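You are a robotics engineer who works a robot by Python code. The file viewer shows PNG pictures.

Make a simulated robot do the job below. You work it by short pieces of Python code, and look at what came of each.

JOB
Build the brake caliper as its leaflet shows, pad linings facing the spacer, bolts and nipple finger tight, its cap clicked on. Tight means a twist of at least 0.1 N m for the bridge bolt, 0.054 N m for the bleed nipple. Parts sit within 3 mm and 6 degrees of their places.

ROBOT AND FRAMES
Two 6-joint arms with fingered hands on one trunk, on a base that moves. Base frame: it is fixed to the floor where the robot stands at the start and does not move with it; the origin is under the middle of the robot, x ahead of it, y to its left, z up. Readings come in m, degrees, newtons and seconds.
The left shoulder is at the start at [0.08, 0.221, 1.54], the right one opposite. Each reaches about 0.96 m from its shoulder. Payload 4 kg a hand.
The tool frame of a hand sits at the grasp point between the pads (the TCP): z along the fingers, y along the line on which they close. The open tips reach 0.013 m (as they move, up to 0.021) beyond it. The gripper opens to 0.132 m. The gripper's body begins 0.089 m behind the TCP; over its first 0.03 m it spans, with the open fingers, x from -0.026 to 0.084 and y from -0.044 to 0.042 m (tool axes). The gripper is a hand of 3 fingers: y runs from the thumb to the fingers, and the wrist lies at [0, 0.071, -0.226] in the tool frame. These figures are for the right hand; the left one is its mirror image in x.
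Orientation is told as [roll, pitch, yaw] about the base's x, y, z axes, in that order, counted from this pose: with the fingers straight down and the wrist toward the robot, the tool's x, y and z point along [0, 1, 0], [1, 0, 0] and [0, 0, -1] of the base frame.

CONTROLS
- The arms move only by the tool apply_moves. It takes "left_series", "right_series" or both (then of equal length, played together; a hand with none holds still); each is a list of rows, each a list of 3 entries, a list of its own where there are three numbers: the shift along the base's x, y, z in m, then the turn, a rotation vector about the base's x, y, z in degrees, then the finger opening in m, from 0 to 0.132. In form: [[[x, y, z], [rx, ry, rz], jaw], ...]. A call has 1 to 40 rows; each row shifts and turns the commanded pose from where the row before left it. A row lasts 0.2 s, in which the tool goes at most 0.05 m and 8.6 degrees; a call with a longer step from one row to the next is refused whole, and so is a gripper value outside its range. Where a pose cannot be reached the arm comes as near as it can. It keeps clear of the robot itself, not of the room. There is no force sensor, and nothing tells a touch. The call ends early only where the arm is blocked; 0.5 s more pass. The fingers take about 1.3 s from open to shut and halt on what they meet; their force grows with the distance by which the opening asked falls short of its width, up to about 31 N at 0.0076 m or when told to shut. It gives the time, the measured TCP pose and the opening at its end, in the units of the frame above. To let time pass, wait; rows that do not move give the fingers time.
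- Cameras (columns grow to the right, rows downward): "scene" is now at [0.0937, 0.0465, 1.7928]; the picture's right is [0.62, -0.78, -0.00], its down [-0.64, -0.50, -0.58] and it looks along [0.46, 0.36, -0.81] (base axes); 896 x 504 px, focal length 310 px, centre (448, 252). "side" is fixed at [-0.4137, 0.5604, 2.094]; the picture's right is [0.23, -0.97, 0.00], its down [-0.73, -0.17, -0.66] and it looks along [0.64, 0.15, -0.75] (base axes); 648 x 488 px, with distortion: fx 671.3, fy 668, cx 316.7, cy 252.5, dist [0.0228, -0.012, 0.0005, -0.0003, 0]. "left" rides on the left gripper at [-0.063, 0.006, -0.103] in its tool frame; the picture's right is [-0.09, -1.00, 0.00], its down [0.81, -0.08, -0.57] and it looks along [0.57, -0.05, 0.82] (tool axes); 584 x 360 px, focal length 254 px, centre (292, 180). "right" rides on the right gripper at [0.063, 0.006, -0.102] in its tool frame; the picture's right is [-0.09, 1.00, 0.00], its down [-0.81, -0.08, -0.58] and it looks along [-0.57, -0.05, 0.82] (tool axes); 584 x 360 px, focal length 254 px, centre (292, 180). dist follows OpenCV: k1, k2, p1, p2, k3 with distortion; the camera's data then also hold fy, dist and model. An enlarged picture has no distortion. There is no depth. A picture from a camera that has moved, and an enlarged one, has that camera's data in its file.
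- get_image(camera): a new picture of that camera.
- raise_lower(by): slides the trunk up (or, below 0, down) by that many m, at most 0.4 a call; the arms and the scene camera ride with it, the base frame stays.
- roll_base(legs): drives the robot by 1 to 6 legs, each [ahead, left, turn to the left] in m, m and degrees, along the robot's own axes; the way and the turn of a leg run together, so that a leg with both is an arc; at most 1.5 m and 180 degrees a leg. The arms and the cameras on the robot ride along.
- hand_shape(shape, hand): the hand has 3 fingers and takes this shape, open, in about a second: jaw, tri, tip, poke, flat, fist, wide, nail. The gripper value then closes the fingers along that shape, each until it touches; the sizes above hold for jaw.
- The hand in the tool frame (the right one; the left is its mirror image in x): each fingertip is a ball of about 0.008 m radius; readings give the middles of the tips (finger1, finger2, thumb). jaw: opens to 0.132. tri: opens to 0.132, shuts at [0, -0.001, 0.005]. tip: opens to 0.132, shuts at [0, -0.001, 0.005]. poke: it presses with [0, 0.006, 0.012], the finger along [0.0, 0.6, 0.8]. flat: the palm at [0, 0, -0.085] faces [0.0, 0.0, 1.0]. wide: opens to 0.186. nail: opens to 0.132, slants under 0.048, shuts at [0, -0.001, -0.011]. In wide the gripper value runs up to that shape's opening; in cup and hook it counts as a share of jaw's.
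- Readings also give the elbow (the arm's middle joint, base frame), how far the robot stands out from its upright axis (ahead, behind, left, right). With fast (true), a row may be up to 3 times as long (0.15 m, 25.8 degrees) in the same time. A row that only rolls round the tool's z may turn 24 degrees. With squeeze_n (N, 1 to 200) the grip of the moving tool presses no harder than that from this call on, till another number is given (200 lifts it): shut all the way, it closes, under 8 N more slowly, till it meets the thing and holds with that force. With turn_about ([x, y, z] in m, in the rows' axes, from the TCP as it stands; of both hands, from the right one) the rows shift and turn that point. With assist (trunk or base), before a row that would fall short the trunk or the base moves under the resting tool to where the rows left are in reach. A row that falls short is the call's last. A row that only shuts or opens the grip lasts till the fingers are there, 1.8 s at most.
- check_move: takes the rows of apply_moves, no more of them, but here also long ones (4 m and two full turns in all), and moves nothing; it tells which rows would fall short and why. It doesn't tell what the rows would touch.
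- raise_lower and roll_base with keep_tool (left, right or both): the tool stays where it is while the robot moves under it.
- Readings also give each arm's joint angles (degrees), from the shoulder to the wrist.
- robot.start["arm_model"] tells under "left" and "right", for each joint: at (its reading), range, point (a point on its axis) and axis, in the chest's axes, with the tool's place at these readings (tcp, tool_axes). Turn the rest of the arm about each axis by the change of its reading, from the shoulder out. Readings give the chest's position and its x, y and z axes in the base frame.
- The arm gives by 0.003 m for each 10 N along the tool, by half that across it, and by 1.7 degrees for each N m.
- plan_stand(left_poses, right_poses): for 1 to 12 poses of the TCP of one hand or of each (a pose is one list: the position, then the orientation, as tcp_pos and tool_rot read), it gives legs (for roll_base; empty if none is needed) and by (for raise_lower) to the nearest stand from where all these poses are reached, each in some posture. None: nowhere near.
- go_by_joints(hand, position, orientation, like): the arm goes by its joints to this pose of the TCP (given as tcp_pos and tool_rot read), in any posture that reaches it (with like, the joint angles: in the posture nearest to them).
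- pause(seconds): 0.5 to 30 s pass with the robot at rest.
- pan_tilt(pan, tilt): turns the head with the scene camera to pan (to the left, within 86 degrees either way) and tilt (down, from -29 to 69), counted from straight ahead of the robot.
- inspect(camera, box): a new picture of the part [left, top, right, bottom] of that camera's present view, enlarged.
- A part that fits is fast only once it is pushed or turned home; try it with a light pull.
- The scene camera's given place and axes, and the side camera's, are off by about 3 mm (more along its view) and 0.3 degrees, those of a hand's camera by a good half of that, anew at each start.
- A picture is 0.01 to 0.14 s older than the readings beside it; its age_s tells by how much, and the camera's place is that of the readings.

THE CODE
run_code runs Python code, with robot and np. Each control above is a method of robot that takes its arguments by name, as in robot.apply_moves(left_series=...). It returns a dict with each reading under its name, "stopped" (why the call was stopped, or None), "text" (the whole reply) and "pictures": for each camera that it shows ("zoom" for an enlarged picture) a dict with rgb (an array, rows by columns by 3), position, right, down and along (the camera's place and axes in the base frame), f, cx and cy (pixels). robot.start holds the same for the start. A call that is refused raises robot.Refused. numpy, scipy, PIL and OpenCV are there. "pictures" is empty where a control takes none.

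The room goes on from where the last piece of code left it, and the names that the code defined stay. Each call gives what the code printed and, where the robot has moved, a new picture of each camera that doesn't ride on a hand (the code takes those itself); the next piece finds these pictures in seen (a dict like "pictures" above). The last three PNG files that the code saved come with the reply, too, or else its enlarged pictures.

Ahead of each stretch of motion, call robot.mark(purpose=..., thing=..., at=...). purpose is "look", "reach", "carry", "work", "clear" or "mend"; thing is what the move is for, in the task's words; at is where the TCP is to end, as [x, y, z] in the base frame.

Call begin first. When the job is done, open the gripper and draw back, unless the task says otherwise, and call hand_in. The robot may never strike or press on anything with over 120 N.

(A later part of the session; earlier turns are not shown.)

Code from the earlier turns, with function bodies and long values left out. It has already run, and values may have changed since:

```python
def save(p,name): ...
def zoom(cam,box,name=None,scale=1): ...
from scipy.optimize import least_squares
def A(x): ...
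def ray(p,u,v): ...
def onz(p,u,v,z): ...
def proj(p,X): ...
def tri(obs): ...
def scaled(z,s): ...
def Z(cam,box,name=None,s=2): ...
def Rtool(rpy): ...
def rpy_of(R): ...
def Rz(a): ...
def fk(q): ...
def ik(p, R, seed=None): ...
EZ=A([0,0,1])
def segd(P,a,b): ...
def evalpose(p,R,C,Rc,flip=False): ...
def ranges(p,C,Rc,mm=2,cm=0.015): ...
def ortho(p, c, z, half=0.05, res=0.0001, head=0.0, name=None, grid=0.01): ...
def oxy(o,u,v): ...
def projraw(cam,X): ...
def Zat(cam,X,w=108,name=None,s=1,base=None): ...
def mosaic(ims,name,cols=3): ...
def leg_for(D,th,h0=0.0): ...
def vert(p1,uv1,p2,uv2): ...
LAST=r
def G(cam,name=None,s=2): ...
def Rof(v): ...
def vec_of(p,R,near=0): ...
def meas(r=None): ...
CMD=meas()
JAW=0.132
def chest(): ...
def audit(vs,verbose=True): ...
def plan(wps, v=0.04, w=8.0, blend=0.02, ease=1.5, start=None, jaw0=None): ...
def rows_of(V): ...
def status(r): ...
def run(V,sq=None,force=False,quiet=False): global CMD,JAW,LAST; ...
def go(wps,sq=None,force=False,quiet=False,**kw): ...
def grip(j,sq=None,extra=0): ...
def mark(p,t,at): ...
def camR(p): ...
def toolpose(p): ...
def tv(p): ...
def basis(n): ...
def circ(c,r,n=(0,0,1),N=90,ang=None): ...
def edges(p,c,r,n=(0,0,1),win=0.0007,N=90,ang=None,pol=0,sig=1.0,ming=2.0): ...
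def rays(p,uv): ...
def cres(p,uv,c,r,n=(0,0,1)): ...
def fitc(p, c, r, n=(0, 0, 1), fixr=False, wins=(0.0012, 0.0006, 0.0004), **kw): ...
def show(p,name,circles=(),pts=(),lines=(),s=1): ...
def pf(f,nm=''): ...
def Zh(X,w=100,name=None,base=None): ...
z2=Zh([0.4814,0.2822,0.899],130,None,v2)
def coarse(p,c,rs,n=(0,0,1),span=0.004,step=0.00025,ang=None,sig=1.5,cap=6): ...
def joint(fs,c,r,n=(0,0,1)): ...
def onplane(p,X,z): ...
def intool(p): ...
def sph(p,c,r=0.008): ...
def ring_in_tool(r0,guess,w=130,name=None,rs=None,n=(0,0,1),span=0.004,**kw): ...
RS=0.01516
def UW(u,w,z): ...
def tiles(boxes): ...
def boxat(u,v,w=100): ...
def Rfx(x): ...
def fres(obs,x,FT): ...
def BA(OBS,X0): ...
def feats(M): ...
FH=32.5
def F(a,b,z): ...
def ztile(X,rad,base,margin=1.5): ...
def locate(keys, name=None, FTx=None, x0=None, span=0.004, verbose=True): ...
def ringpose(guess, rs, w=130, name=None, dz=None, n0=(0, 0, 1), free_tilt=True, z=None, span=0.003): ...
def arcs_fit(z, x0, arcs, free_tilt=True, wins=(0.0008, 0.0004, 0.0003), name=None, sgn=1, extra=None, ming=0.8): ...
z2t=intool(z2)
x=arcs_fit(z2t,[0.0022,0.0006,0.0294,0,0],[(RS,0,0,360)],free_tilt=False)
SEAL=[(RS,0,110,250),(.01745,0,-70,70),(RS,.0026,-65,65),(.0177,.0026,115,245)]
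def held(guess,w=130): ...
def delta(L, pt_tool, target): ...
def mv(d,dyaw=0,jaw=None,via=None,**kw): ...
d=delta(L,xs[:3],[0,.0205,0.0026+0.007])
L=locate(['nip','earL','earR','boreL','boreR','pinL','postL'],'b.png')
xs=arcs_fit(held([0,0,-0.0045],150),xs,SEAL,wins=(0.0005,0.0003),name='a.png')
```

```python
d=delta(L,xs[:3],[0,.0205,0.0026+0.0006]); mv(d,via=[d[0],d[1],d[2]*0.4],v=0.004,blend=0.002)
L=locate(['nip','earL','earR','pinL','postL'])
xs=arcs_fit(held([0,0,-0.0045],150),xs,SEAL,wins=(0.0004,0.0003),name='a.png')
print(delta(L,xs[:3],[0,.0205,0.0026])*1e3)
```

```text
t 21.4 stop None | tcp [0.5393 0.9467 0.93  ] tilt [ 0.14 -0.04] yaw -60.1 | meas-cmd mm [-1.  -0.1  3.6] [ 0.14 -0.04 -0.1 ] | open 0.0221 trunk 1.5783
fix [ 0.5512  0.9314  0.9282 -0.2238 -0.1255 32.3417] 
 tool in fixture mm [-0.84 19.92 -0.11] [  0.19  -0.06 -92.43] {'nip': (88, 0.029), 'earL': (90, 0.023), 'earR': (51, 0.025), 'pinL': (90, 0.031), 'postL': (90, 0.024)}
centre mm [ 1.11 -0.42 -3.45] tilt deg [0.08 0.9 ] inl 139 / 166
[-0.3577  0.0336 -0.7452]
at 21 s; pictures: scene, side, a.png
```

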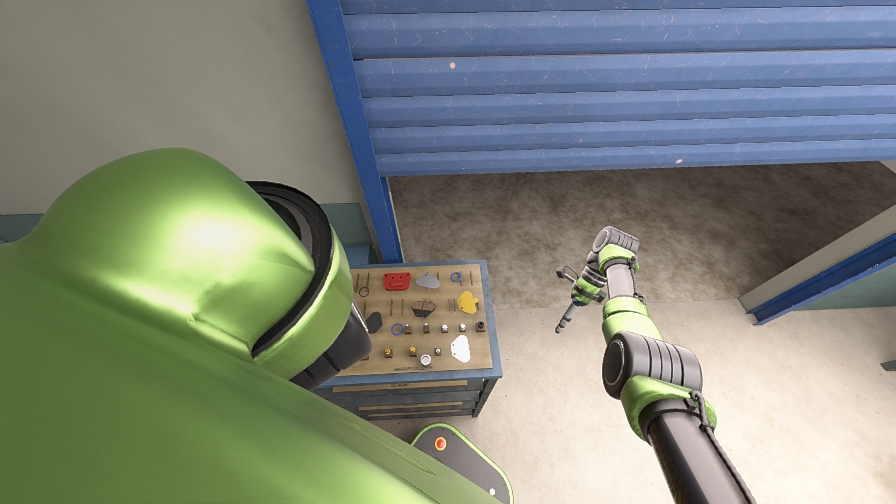

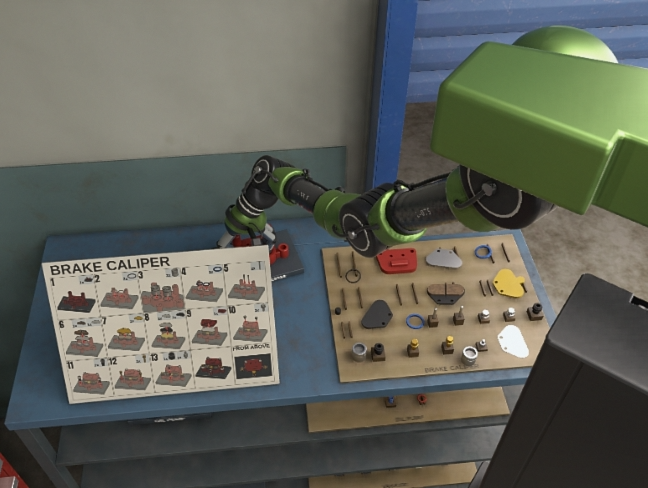

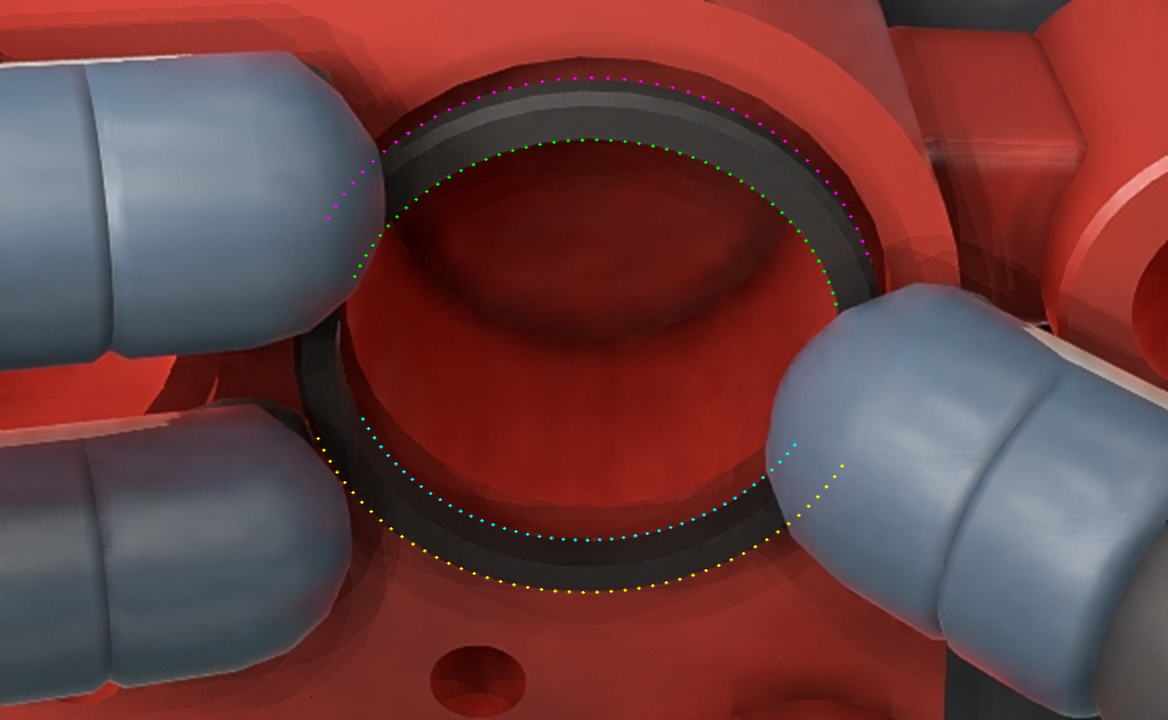

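```python
d=delta(L,xs[:3],[0,.0205,0.0026])
V=np.array([np.r_[CMD[:3]+d,CMD[3:],0.0],np.r_[CMD[:3]+d,CMD[3:],0.0]]); run(V)
mark('clear','piston seal',CMD)
grip(0.034); print(LAST['left_fingertips'])
L=locate(['nip','earL','earR','pinL','postL'])
z=held([0,0,0],150); save(scaled(z,2),'a.png')
```

```text
t 22.0 stop None | tcp [0.5391 0.9477 0.9295] tilt [ 0.19 -0.12] yaw -60.1 | meas-cmd mm [-0.8  0.9  3.8] [ 0.19 -0.12 -0.1 ] | open 0.0221 trunk 1.5783
t 23.4 stop None | tcp [0.5387 0.9479 0.9291] tilt [ 0.14 -0.04] yaw -60.1 | meas-cmd mm [-1.2  1.1  3.4] [ 0.14 -0.04 -0.1 ] | open 0.0342 trunk 1.5783
[[-0.0117, 0.0245, -0.0092], [0.0113, 0.025, -0.0104], [-0.0001, -0.0274, -0.0124]]
fix [ 0.5512  0.9306  0.9286 -0.0824 -0.1048 32.3049] 
 tool in fixture mm [-1.46 20.12 -1.5 ] [  0.21  -0.08 -92.44] {'nip': (89, 0.029), 'earL': (64, 0.022), 'earR': (43, 0.035), 'pinL': (90, 0.036), 'postL': (90, 0.025)}
at 23 s; pictures: scene, side, a.png
```

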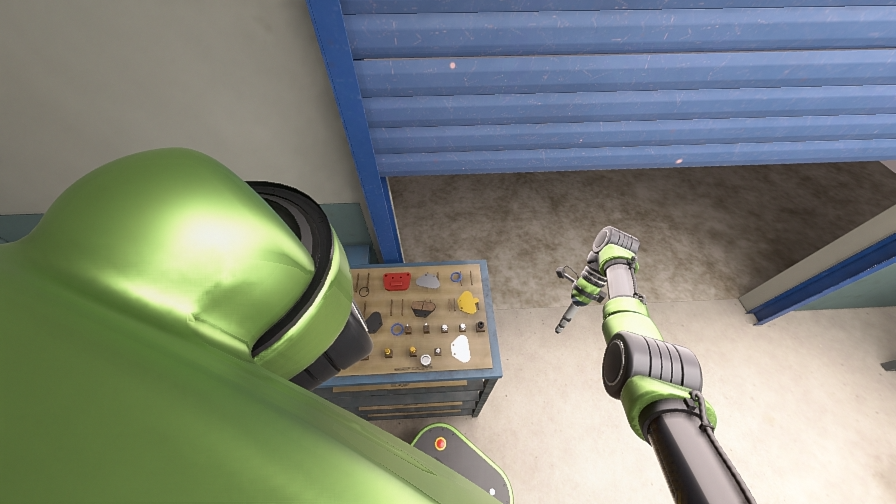

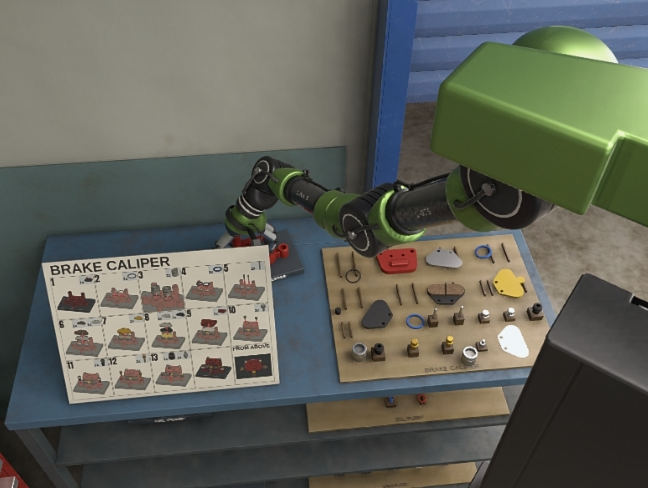

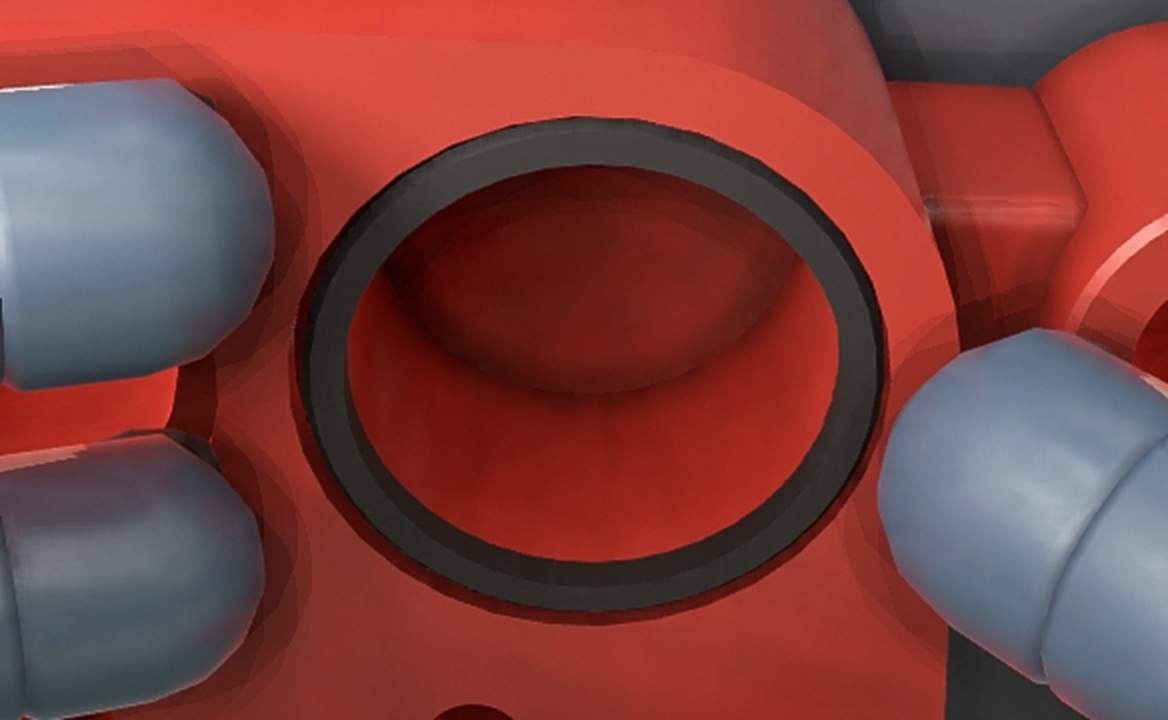

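```python
def tool2fix(L,p): return L['p']+L['R']@A(p)
x=arcs_fit(z,[0.001,0,-0.001,0,0],[(RS,0,0,360)],wins=(0.001,0.0005,0.0003)); print('seal in fixture',tool2fix(L,x[:3])*1e3)
mark('reach','piston seal',[0.56,0.705,0.892])
V=plan([(CMD[0],CMD[1],0.985,-60,0.04),(*UW(0.765,0.55,0.985),-52),(0.5605,0.7045,0.93,-48)],blend=0.05,v=0.04)
print(len(V),audit(V)); run(V)
v4=G('left','a.png'); print(tv(v4))
```

```text
centre mm [ 0.98 -0.63 -1.92] tilt deg [-0.15  0.37] inl 109 / 113
seal in fixture [-0.4571 20.7067  0.4182]
9 {'joint': (17.604, 8), 'elbow': (43.218, 0), 'leaf': (0.078, 0), 'camleaf': (0.08, 2), 'post': (0.034, 6), 'wall': (0.071, 0)}
t 25.9 stop None | tcp [0.5585 0.7035 0.9313] tilt [-0.08 -0.21] yaw -48.1 | meas-cmd mm [-2.  -1.   1.3] [-0.08 -0.21 -0.1 ] | open 0.0398 trunk 1.5774
[  0.5588   0.7028   0.9312  -0.1038  -0.1022 -48.0521]
at 26 s; pictures: scene, side, a.png
```

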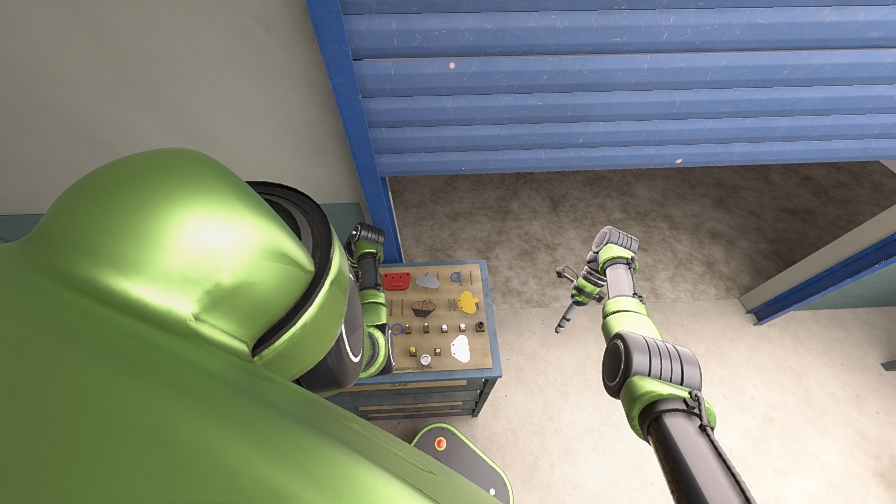

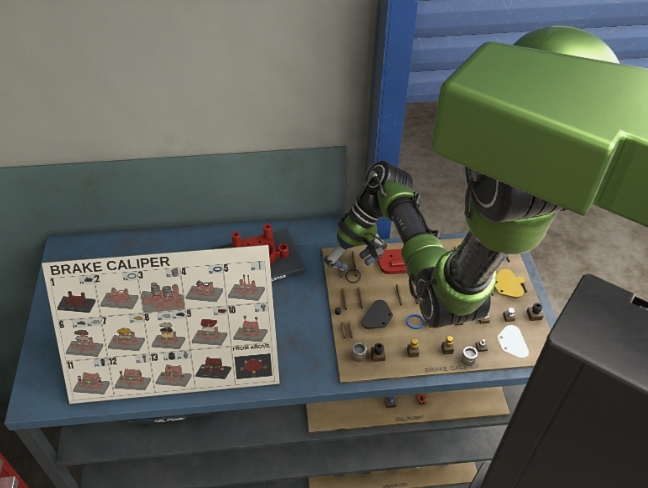

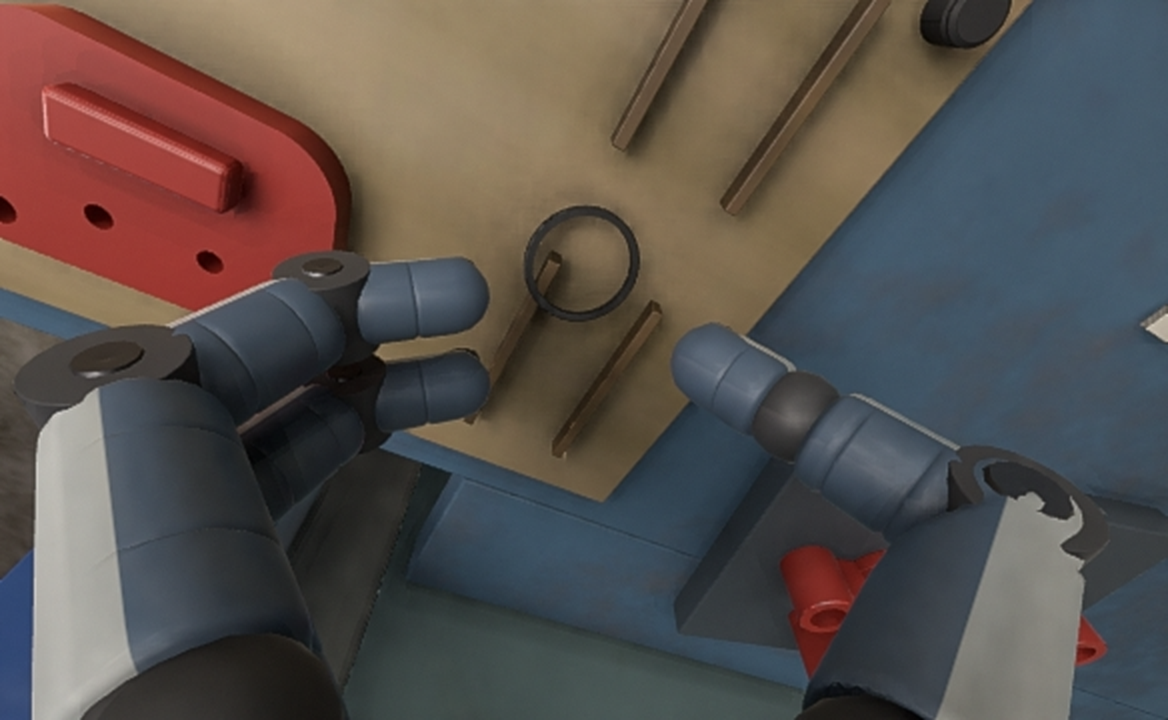

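```python
v4t=intool(v4); g=onz(v4t,291,131.5,0.037); z4=intool(Z('left',boxat(291,135,110),None,1))
x=arcs_fit(z4,[*g,0.12,0.05],[(RS,0,0,360)],wins=(0.0015,0.0008,0.0004,0.0003))
x=arcs_fit(z4,x,[(RS,0,0,360),(.01745,0,0,360)],wins=(0.0004,0.0003),name='a.png')
def nrm(x): n=A([x[3],x[4],1]); return n/np.linalg.norm(n)
t,R=toolpose(v4); cw=t+R@x[:3]; nw=-R@nrm(x); print(cw,nw,'tilt',np.degrees(np.arccos(nw[2])),'high side heading',np.degrees(np.arctan2(-nw[1],-nw[0])))
c4b=Z('left',[0,0,190,160],None,1); c4c=Z('left',[440,0,540,62],None,1)
```

```text
centre mm [ 2.18  0.25 39.83] tilt deg [ 4.93 14.62] inl 105 / 116
centre mm [ 2.05  0.26 39.49] tilt deg [ 4.67 15.04] inl 108 / 161
[0.5605 0.7039 0.8917] [-0.2294  0.1374  0.9636] tilt 15.510388445970918 high side heading -30.926184682074496
at 26 s; pictures: a.png
```

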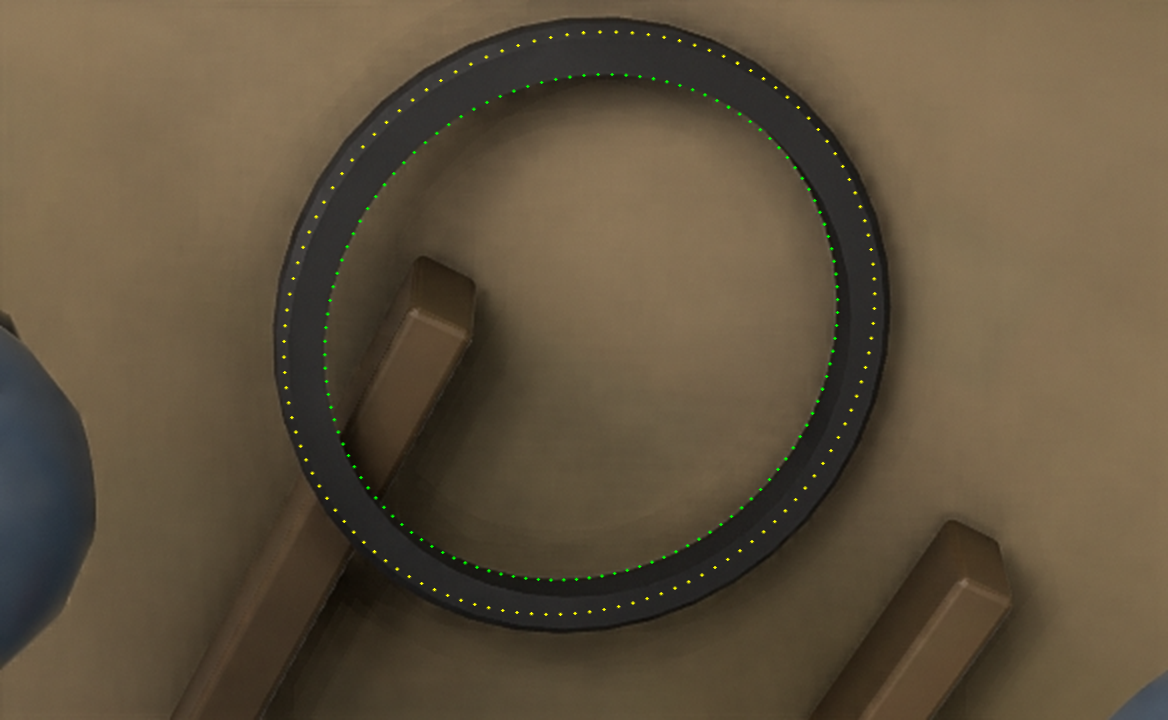

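```python
SEAL2=[(RS,0,115,230),(.01745,0,-65,45),(RS,.0026,-65,45),(.0177,.0026,120,225)]
for t0 in [(0.15,0.1),(0.2,0.05)]:
    x=arcs_fit(z4,[0.002,0.0005,0.0375,*t0],SEAL2,wins=(0.0015,0.001,0.0006,0.0004))
    x=arcs_fit(z4,x,SEAL2,wins=(0.0006,0.0004,0.0003),name='a.png')
cw=t+R@x[:3]; nw=-R@nrm(x); print(cw,nw,'tilt',np.degrees(np.arccos(nw[2])),'high side heading',np.degrees(np.arctan2(-nw[1],-nw[0])))
```

```text
centre mm [ 1.38 -0.03 37.02] tilt deg [ 7.69 12.53] inl 126 / 147
centre mm [ 1.37 -0.03 36.98] tilt deg [ 7.66 12.53] inl 125 / 145
centre mm [ 1.39 -0.04 37.02] tilt deg [ 7.7  12.54] inl 125 / 147
centre mm [ 1.35 -0.03 36.94] tilt deg [ 7.61 12.53] inl 125 / 143
[0.5598 0.7037 0.8943] [-0.2391  0.0733  0.9682] tilt 14.482841195216748 high side heading -17.05076541038741
at 26 s; pictures: a.png
```

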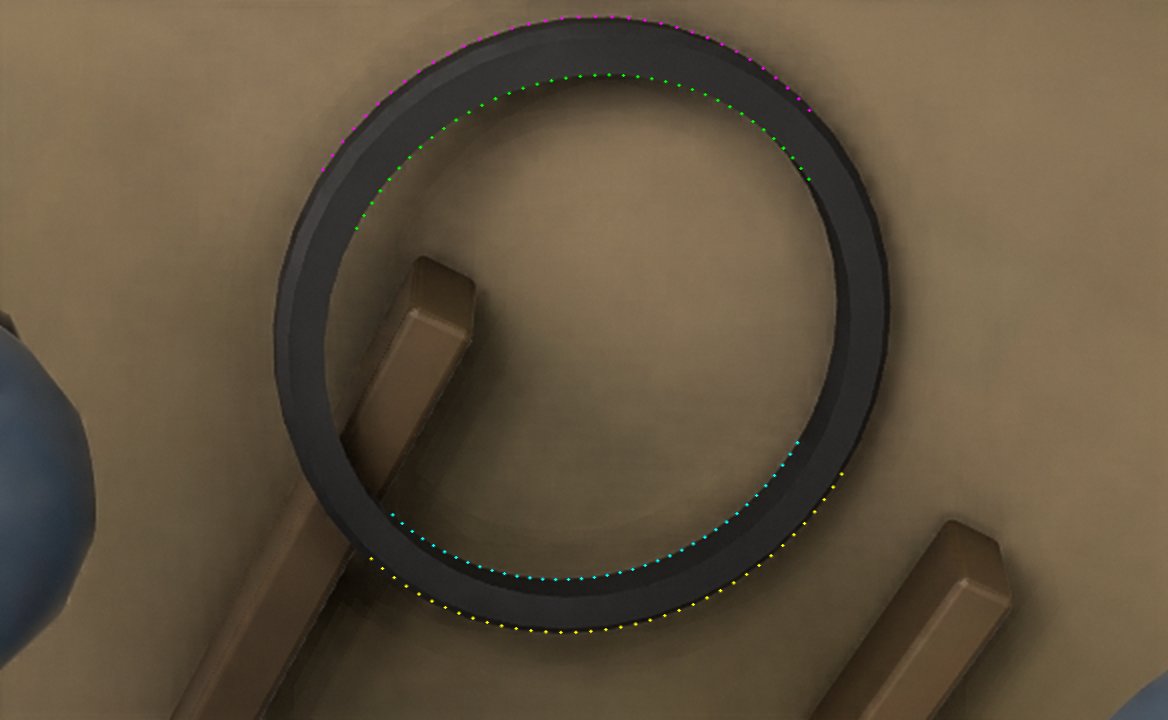

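```python
def tilt_for(n,scale=1.0):
    ax=np.cross(EZ,n); s=np.linalg.norm(ax); return np.degrees(ax/s*np.arctan2(s,n[2]))[:2]*scale
tl=tilt_for(nw,0.95); off=(tv(v4)-CMD)[:3]
Rt=Rof([0,0,0,*tl,-46]); pg=cw-Rt@A([0.001,-0.0002,-0.0037+0.012])-off
go([(*pg,-46,0.037,*tl)],v=0.012,w=5)
z=held([0.001,0,0.008],150); x=arcs_fit(z,[0.001,-0.0002,0.0083,0,0],SEAL,wins=(0.002,0.0015,0.001,0.0006,0.0004,0.0003),name='a.png')
```

```text
t 27.1 stop None | tcp [0.5587 0.7041 0.9037] tilt [ -4.11 -13.23] yaw -46.18 | meas-cmd mm [-0.4 -1.   2.7] [-0.08 -0.08 -0.18] | open 0.0379 trunk 1.5774
centre mm [ 0.34 -1.03  9.02] tilt deg [0.4  0.51] inl 151 / 184
at 27 s; pictures: scene, side, a.png
```

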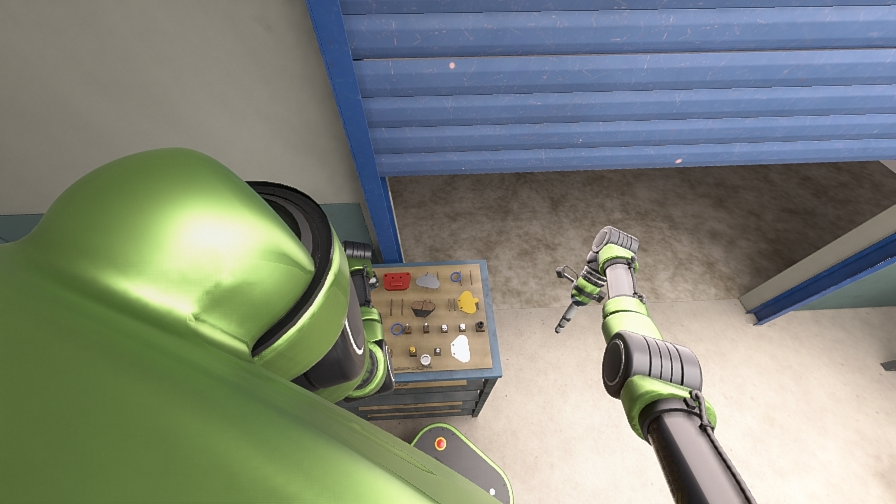

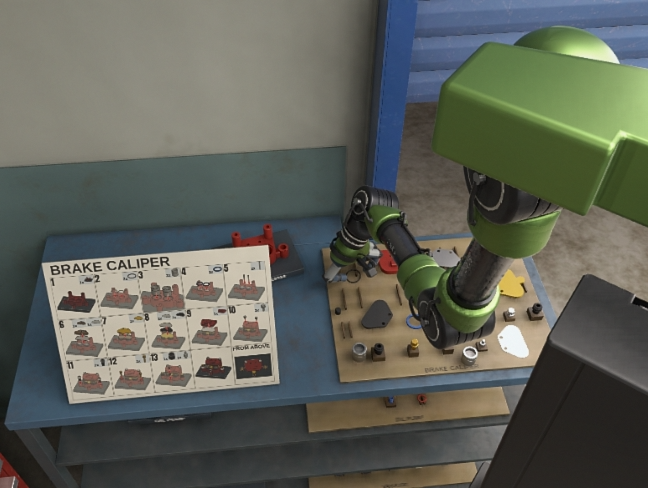

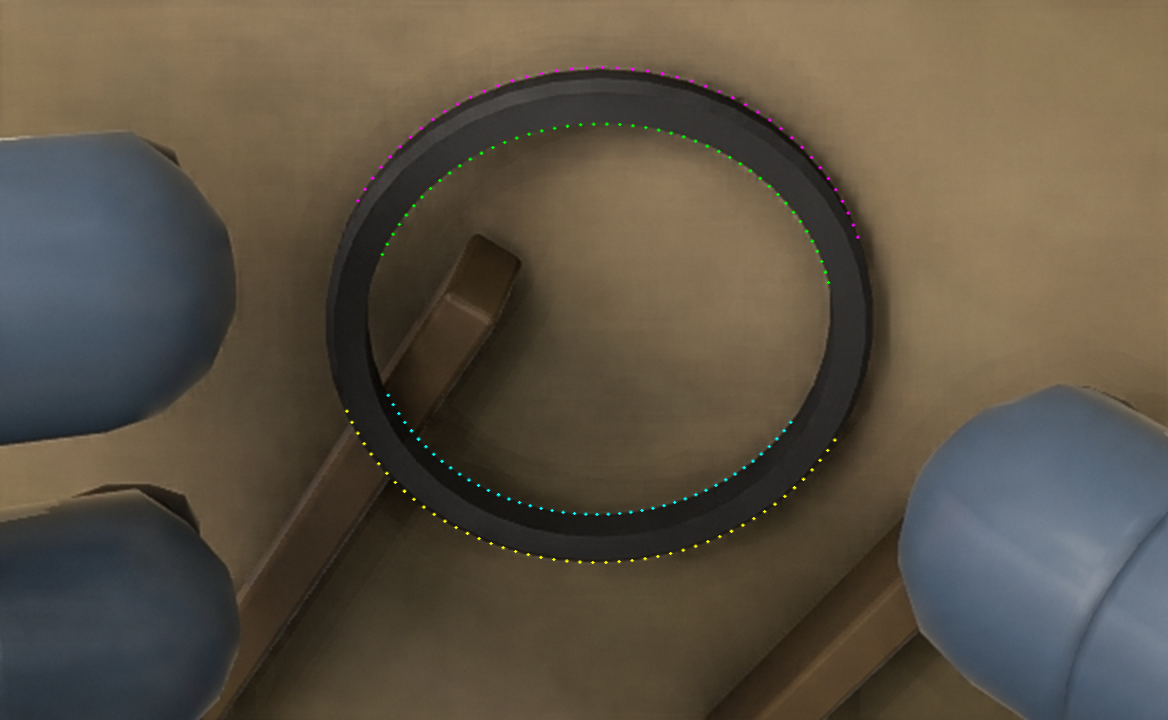

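```python
def mvk(d,dyaw=0,jaw=None,via=None,**kw):
    w=[]
    if via is not None: w.append((*(CMD[:3]+A(via)),CMD[5]+dyaw,None,*CMD[3:5]))
    w.append((*(CMD[:3]+A(d)),CMD[5]+dyaw,jaw,*CMD[3:5])); return go(w,**kw)
dt=x[:3]-A([0.001,-0.0003,-0.0042]); Rc_=Rof(CMD)
mvk(Rc_@dt,via=Rc_@A([dt[0],dt[1],dt[2]*0.5]),v=0.006,blend=0.004)
z=held([0.001,0,-0.004],170); x=arcs_fit(z,[0.001,-0.0003,-0.004,0,0],SEAL,wins=(0.0015,0.001,0.0006,0.0004,0.0003),name='a.png'); print(LAST['left_fingertips'])
```

```text
t 28.5 stop None | tcp [0.5588 0.7049 0.8933] tilt [ -4.06 -13.15] yaw -46.28 | meas-cmd mm [-2.4  0.7  5.3] [-0.03 -0.   -0.28] | open 0.0375 trunk 1.5786
centre mm [ 0.66  0.58 -2.9 ] tilt deg [0.3 0.6] inl 143 / 182
[[-0.0128, 0.0265, -0.0112], [0.0122, 0.0264, -0.0115], [0.0, -0.0266, -0.0117]]
at 29 s; pictures: scene, side, a.png
```

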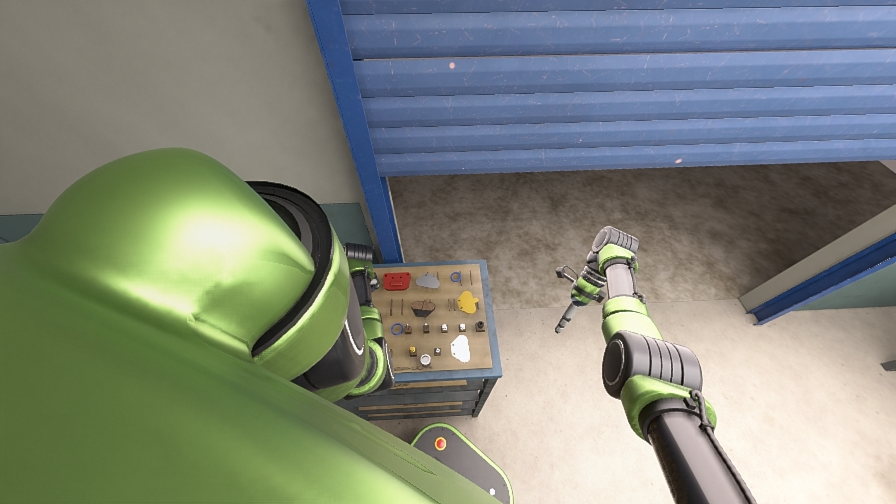

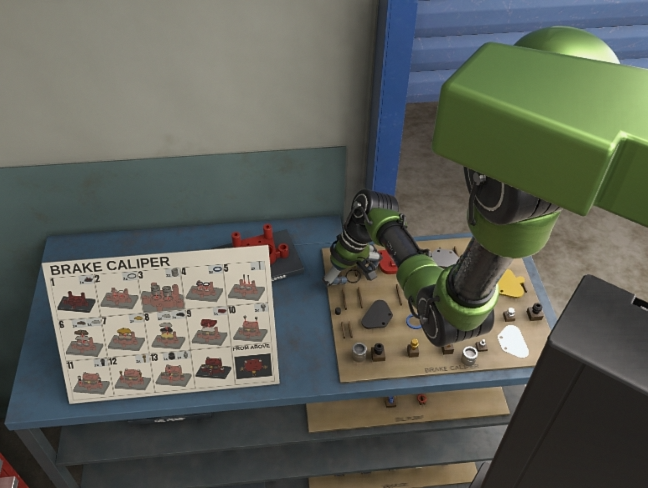

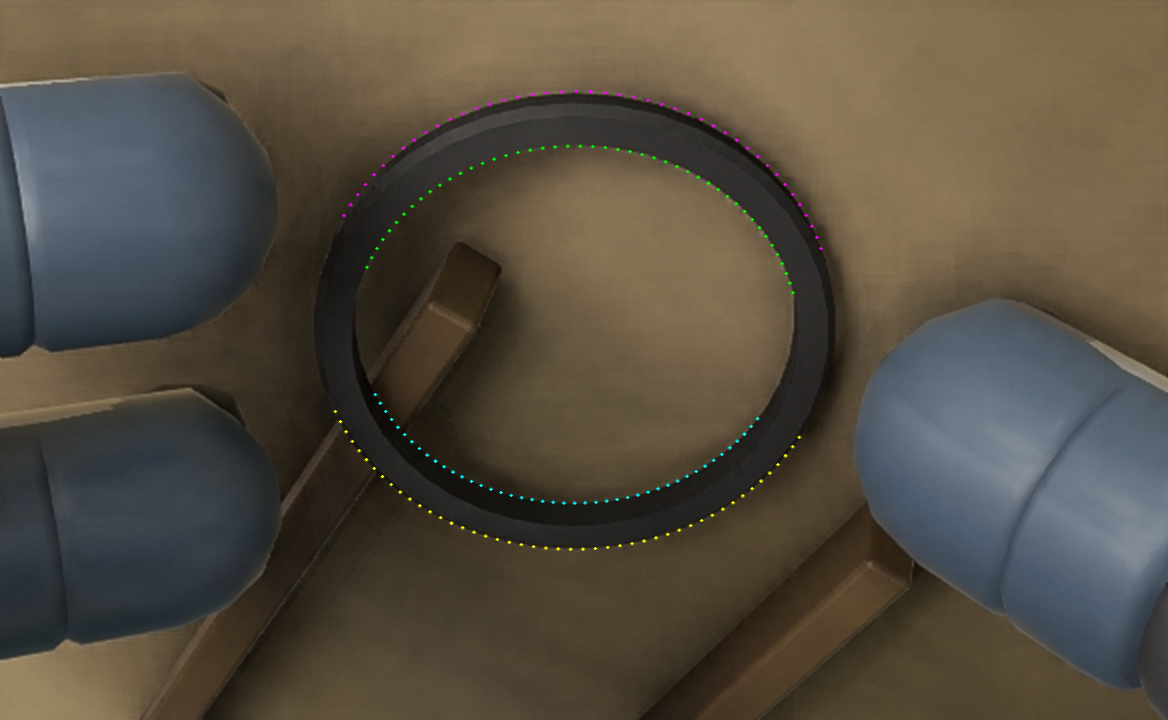

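```python
d=Rof(CMD)@A([-0.0002,0.0006,0.001])
run(np.array([np.r_[CMD[:3]+d,CMD[3:],JAW]]*2+[np.r_[CMD[:3]+d,CMD[3:],0.0]]),sq=5); print(LAST['left_fingertips'])
z=held([0.001,0,-0.004],170); x=arcs_fit(z,[0.001,-0.0003,-0.0035,0,0],SEAL,wins=(0.0015,0.001,0.0006,0.0004,0.0003),name='a.png')
mark('carry','piston seal',F(0,-0.0205,0))
mvk([0,0,0.024],v=0.008,ease=0)
z=held([0.001,0,-0.004],170); x=arcs_fit(z,x,SEAL,wins=(0.001,0.0006,0.0004,0.0003),name='b.png')
```

```text
t 30.1 stop None | tcp [0.56   0.7048 0.8911] tilt [ -4.14 -13.22] yaw -46.28 | meas-cmd mm [-1.6  1.2  4. ] [-0.1  -0.07 -0.28] | open 0.0226 trunk 1.5785
[[-0.0122, 0.019, -0.0088], [0.0116, 0.0195, -0.0096], [-0.0006, -0.0212, -0.011]]
centre mm [ 1.55 -0.81 -3.84] tilt deg [-2.84  2.67] inl 120 / 178
t 31.2 stop None | tcp [0.5595 0.7026 0.9143] tilt [ -4.21 -13.29] yaw -46.27 | meas-cmd mm [-2.1 -1.   3.2] [-0.17 -0.14 -0.27] | open 0.0225 trunk 1.5785
centre mm [ 1.54 -0.57 -3.8 ] tilt deg [-1.26  3.63] inl 122 / 167
at 31 s; pictures: scene, side, a.png, b.png
```

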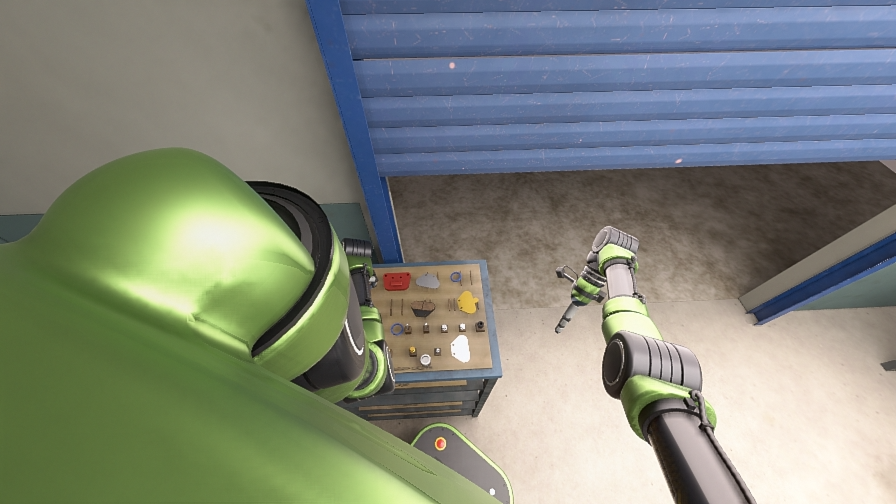

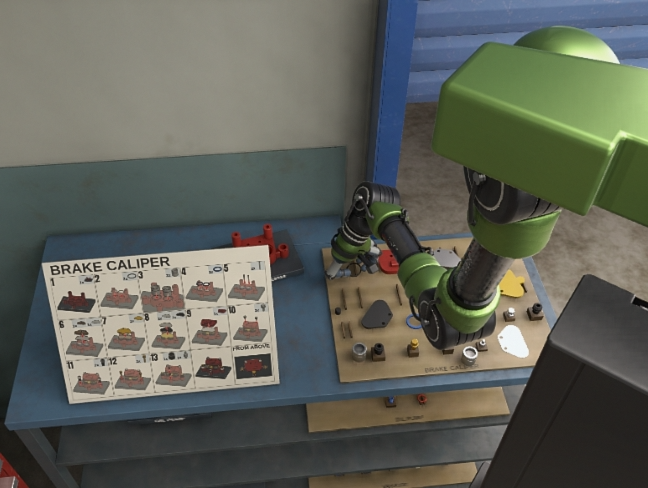

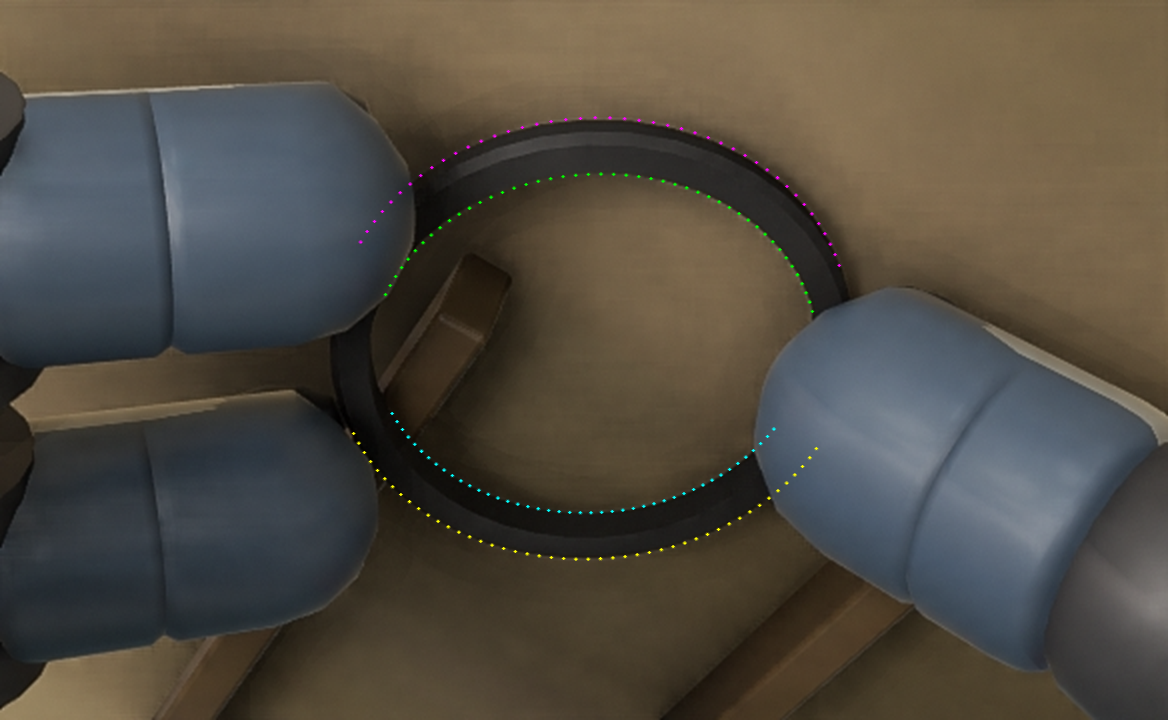

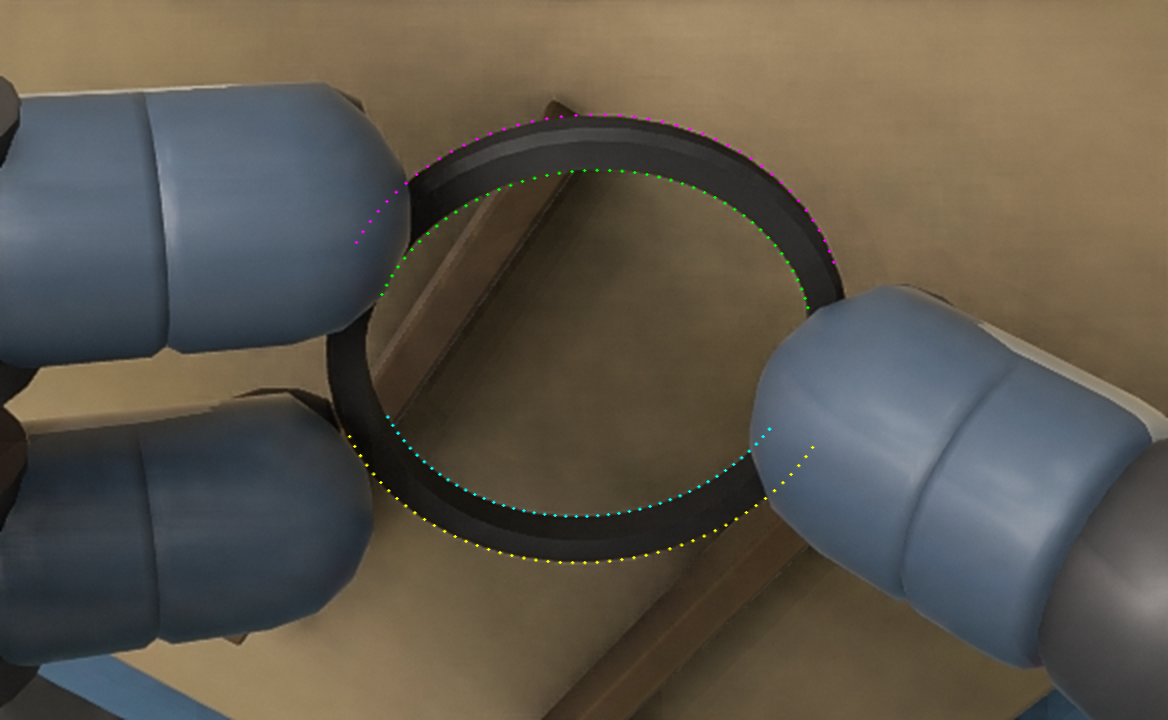

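```python
def FC(L,a,b,z):
    # commanded TCP position that puts the tool origin at fixture point (a,b,z)
    return L['cmd'][:3]+Rz(FH)@(A([a,b,z])-L['p'])
L0=L
def FCp(pt_tool,target,yaw,L_=None):
    return FC(L_ or L0,*target)-Rof([0,0,0,0,0,yaw])@A(pt_tool)
xs=x; tgt=FCp(xs[:3],[0,-.0205,0.0026+0.008],-60)
V=plan([(CMD[0]-0.005,CMD[1]+0.02,0.965,-50,None,*(CMD[3:5]*0.5)),(tgt[0],tgt[1]-0.01,0.975,-60),(*tgt,-60)],blend=0.04,v=0.035)
print(len(V),audit(V)); run(V)
L=locate(['nip','earL','earR','pinL','pinR','postL','postR'])
xs=arcs_fit(held([0,0,-0.0045],150),xs,SEAL,wins=(0.0006,0.0004,0.0003),name='a.png')
print(delta(L,xs[:3],[0,-.0205,0.0026])*1e3)
```

```text
9 {'joint': (21.723, 1), 'elbow': (43.876, 8), 'leaf': (0.101, 8), 'camleaf': (0.102, 6), 'post': (0.05, 3), 'wall': (0.061, 8)}
t 33.7 stop None | tcp [0.56   0.9106 0.9363] tilt [-0.22 -0.01] yaw -59.9 | meas-cmd mm [-1.9 -1.5  2.3] [-0.22 -0.01  0.1 ] | open 0.023 trunk 1.5784
fix [ 0.5515  0.9309  0.9284 -0.1414 -0.1435 32.3456] 
 tool in fixture mm [ -2.79 -21.71   7.19] [ -0.04   0.13 -92.31] {'nip': (90, 0.03), 'earL': (90, 0.031), 'earR': (7, 0.082), 'pinL': (11, 0.145), 'pinR': (90, 0.034), 'postL': (90, 0.023), 'postR': (90, 0.021)}
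centre mm [ 1.92 -0.4  -3.54] tilt deg [-5.24  3.35] inl 123 / 170
[ 0.2666  1.1839 -8.1288]
at 34 s; pictures: scene, side, a.png
```

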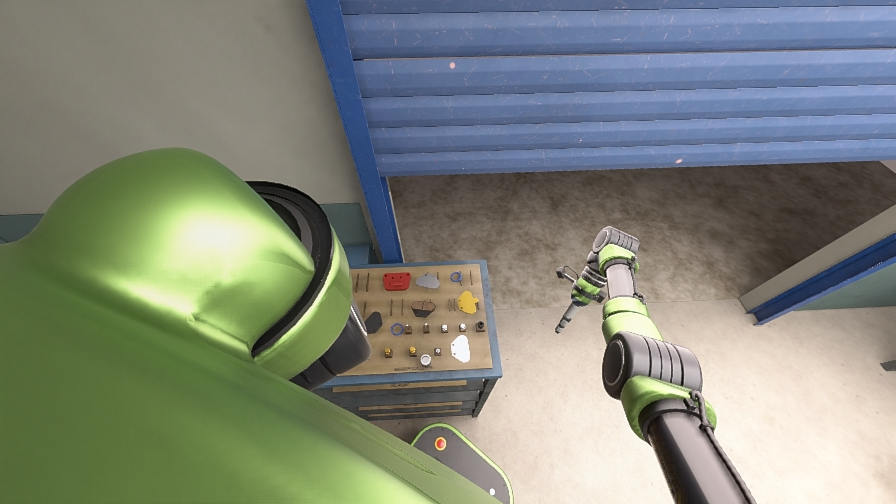

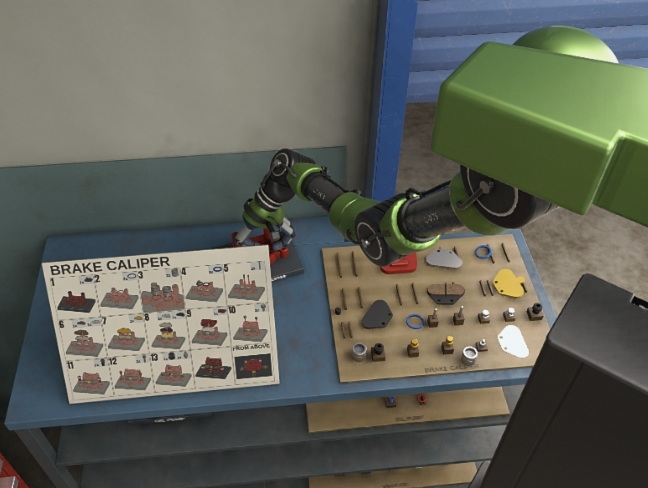

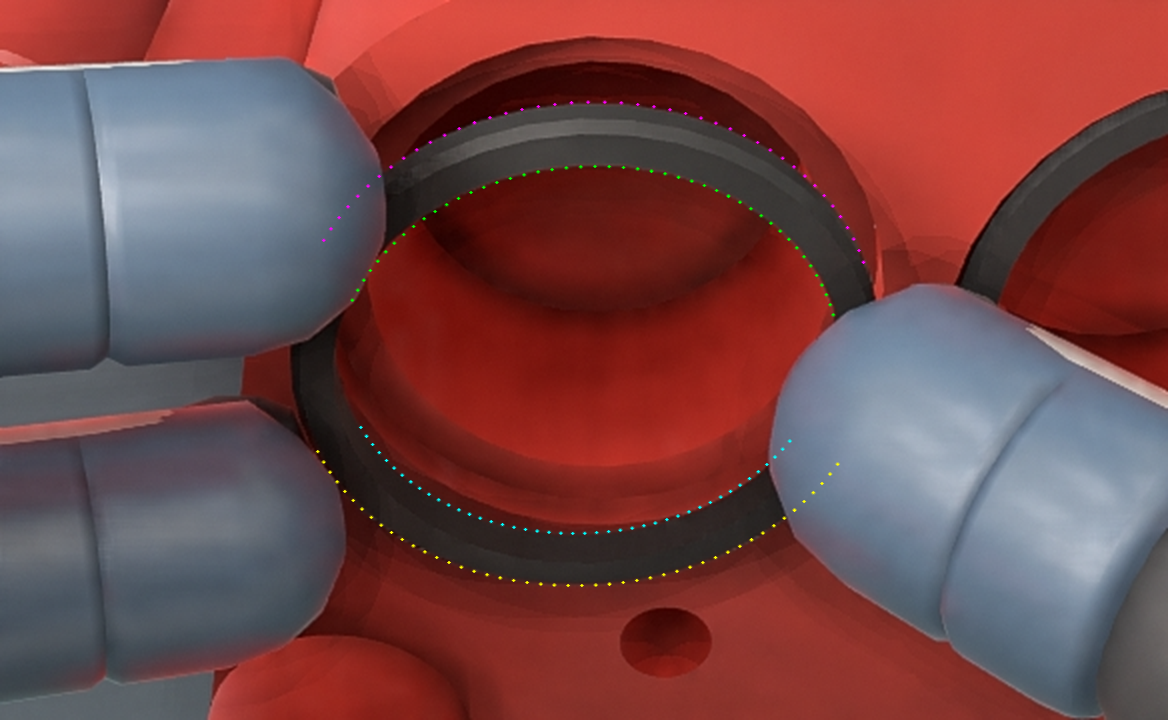

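```python
mid=xs[:3]+nrm(xs)*0.0013
d=delta(L,mid,[0,-.0205,0.0013+0.0017]); mv(d,via=[d[0],d[1],d[2]*0.4],v=0.004,blend=0.002)
L=locate(['nip','earL','pinR','postL','postR'])
xs=arcs_fit(held([0,0,-0.0045],150),xs,SEAL,wins=(0.0006,0.0004,0.0003),name='a.png'); mid=xs[:3]+nrm(xs)*0.0013
print(delta(L,mid,[0,-.0205,0.0013])*1e3)
```

```text
t 34.8 stop None | tcp [0.5586 0.9133 0.931 ] tilt [-0.22 -0.01] yaw -59.9 | meas-cmd mm [-3.6 -0.1  3.5] [-0.22 -0.01  0.1 ] | open 0.0234 trunk 1.5784
fix [ 0.5502  0.9318  0.9285 -0.2523 -0.1997 32.287 ] 
 tool in fixture mm [ -0.5  -20.21   0.56] [ -0.02   0.09 -92.29] {'nip': (90, 0.033), 'earL': (90, 0.03), 'pinR': (90, 0.037), 'postL': (90, 0.023), 'postR': (90, 0.026)}
centre mm [ 1.92 -0.4  -3.69] tilt deg [-4.68  2.64] inl 132 / 170
[-0.8148 -1.183  -1.6553]
at 35 s; pictures: scene, side, a.png
```

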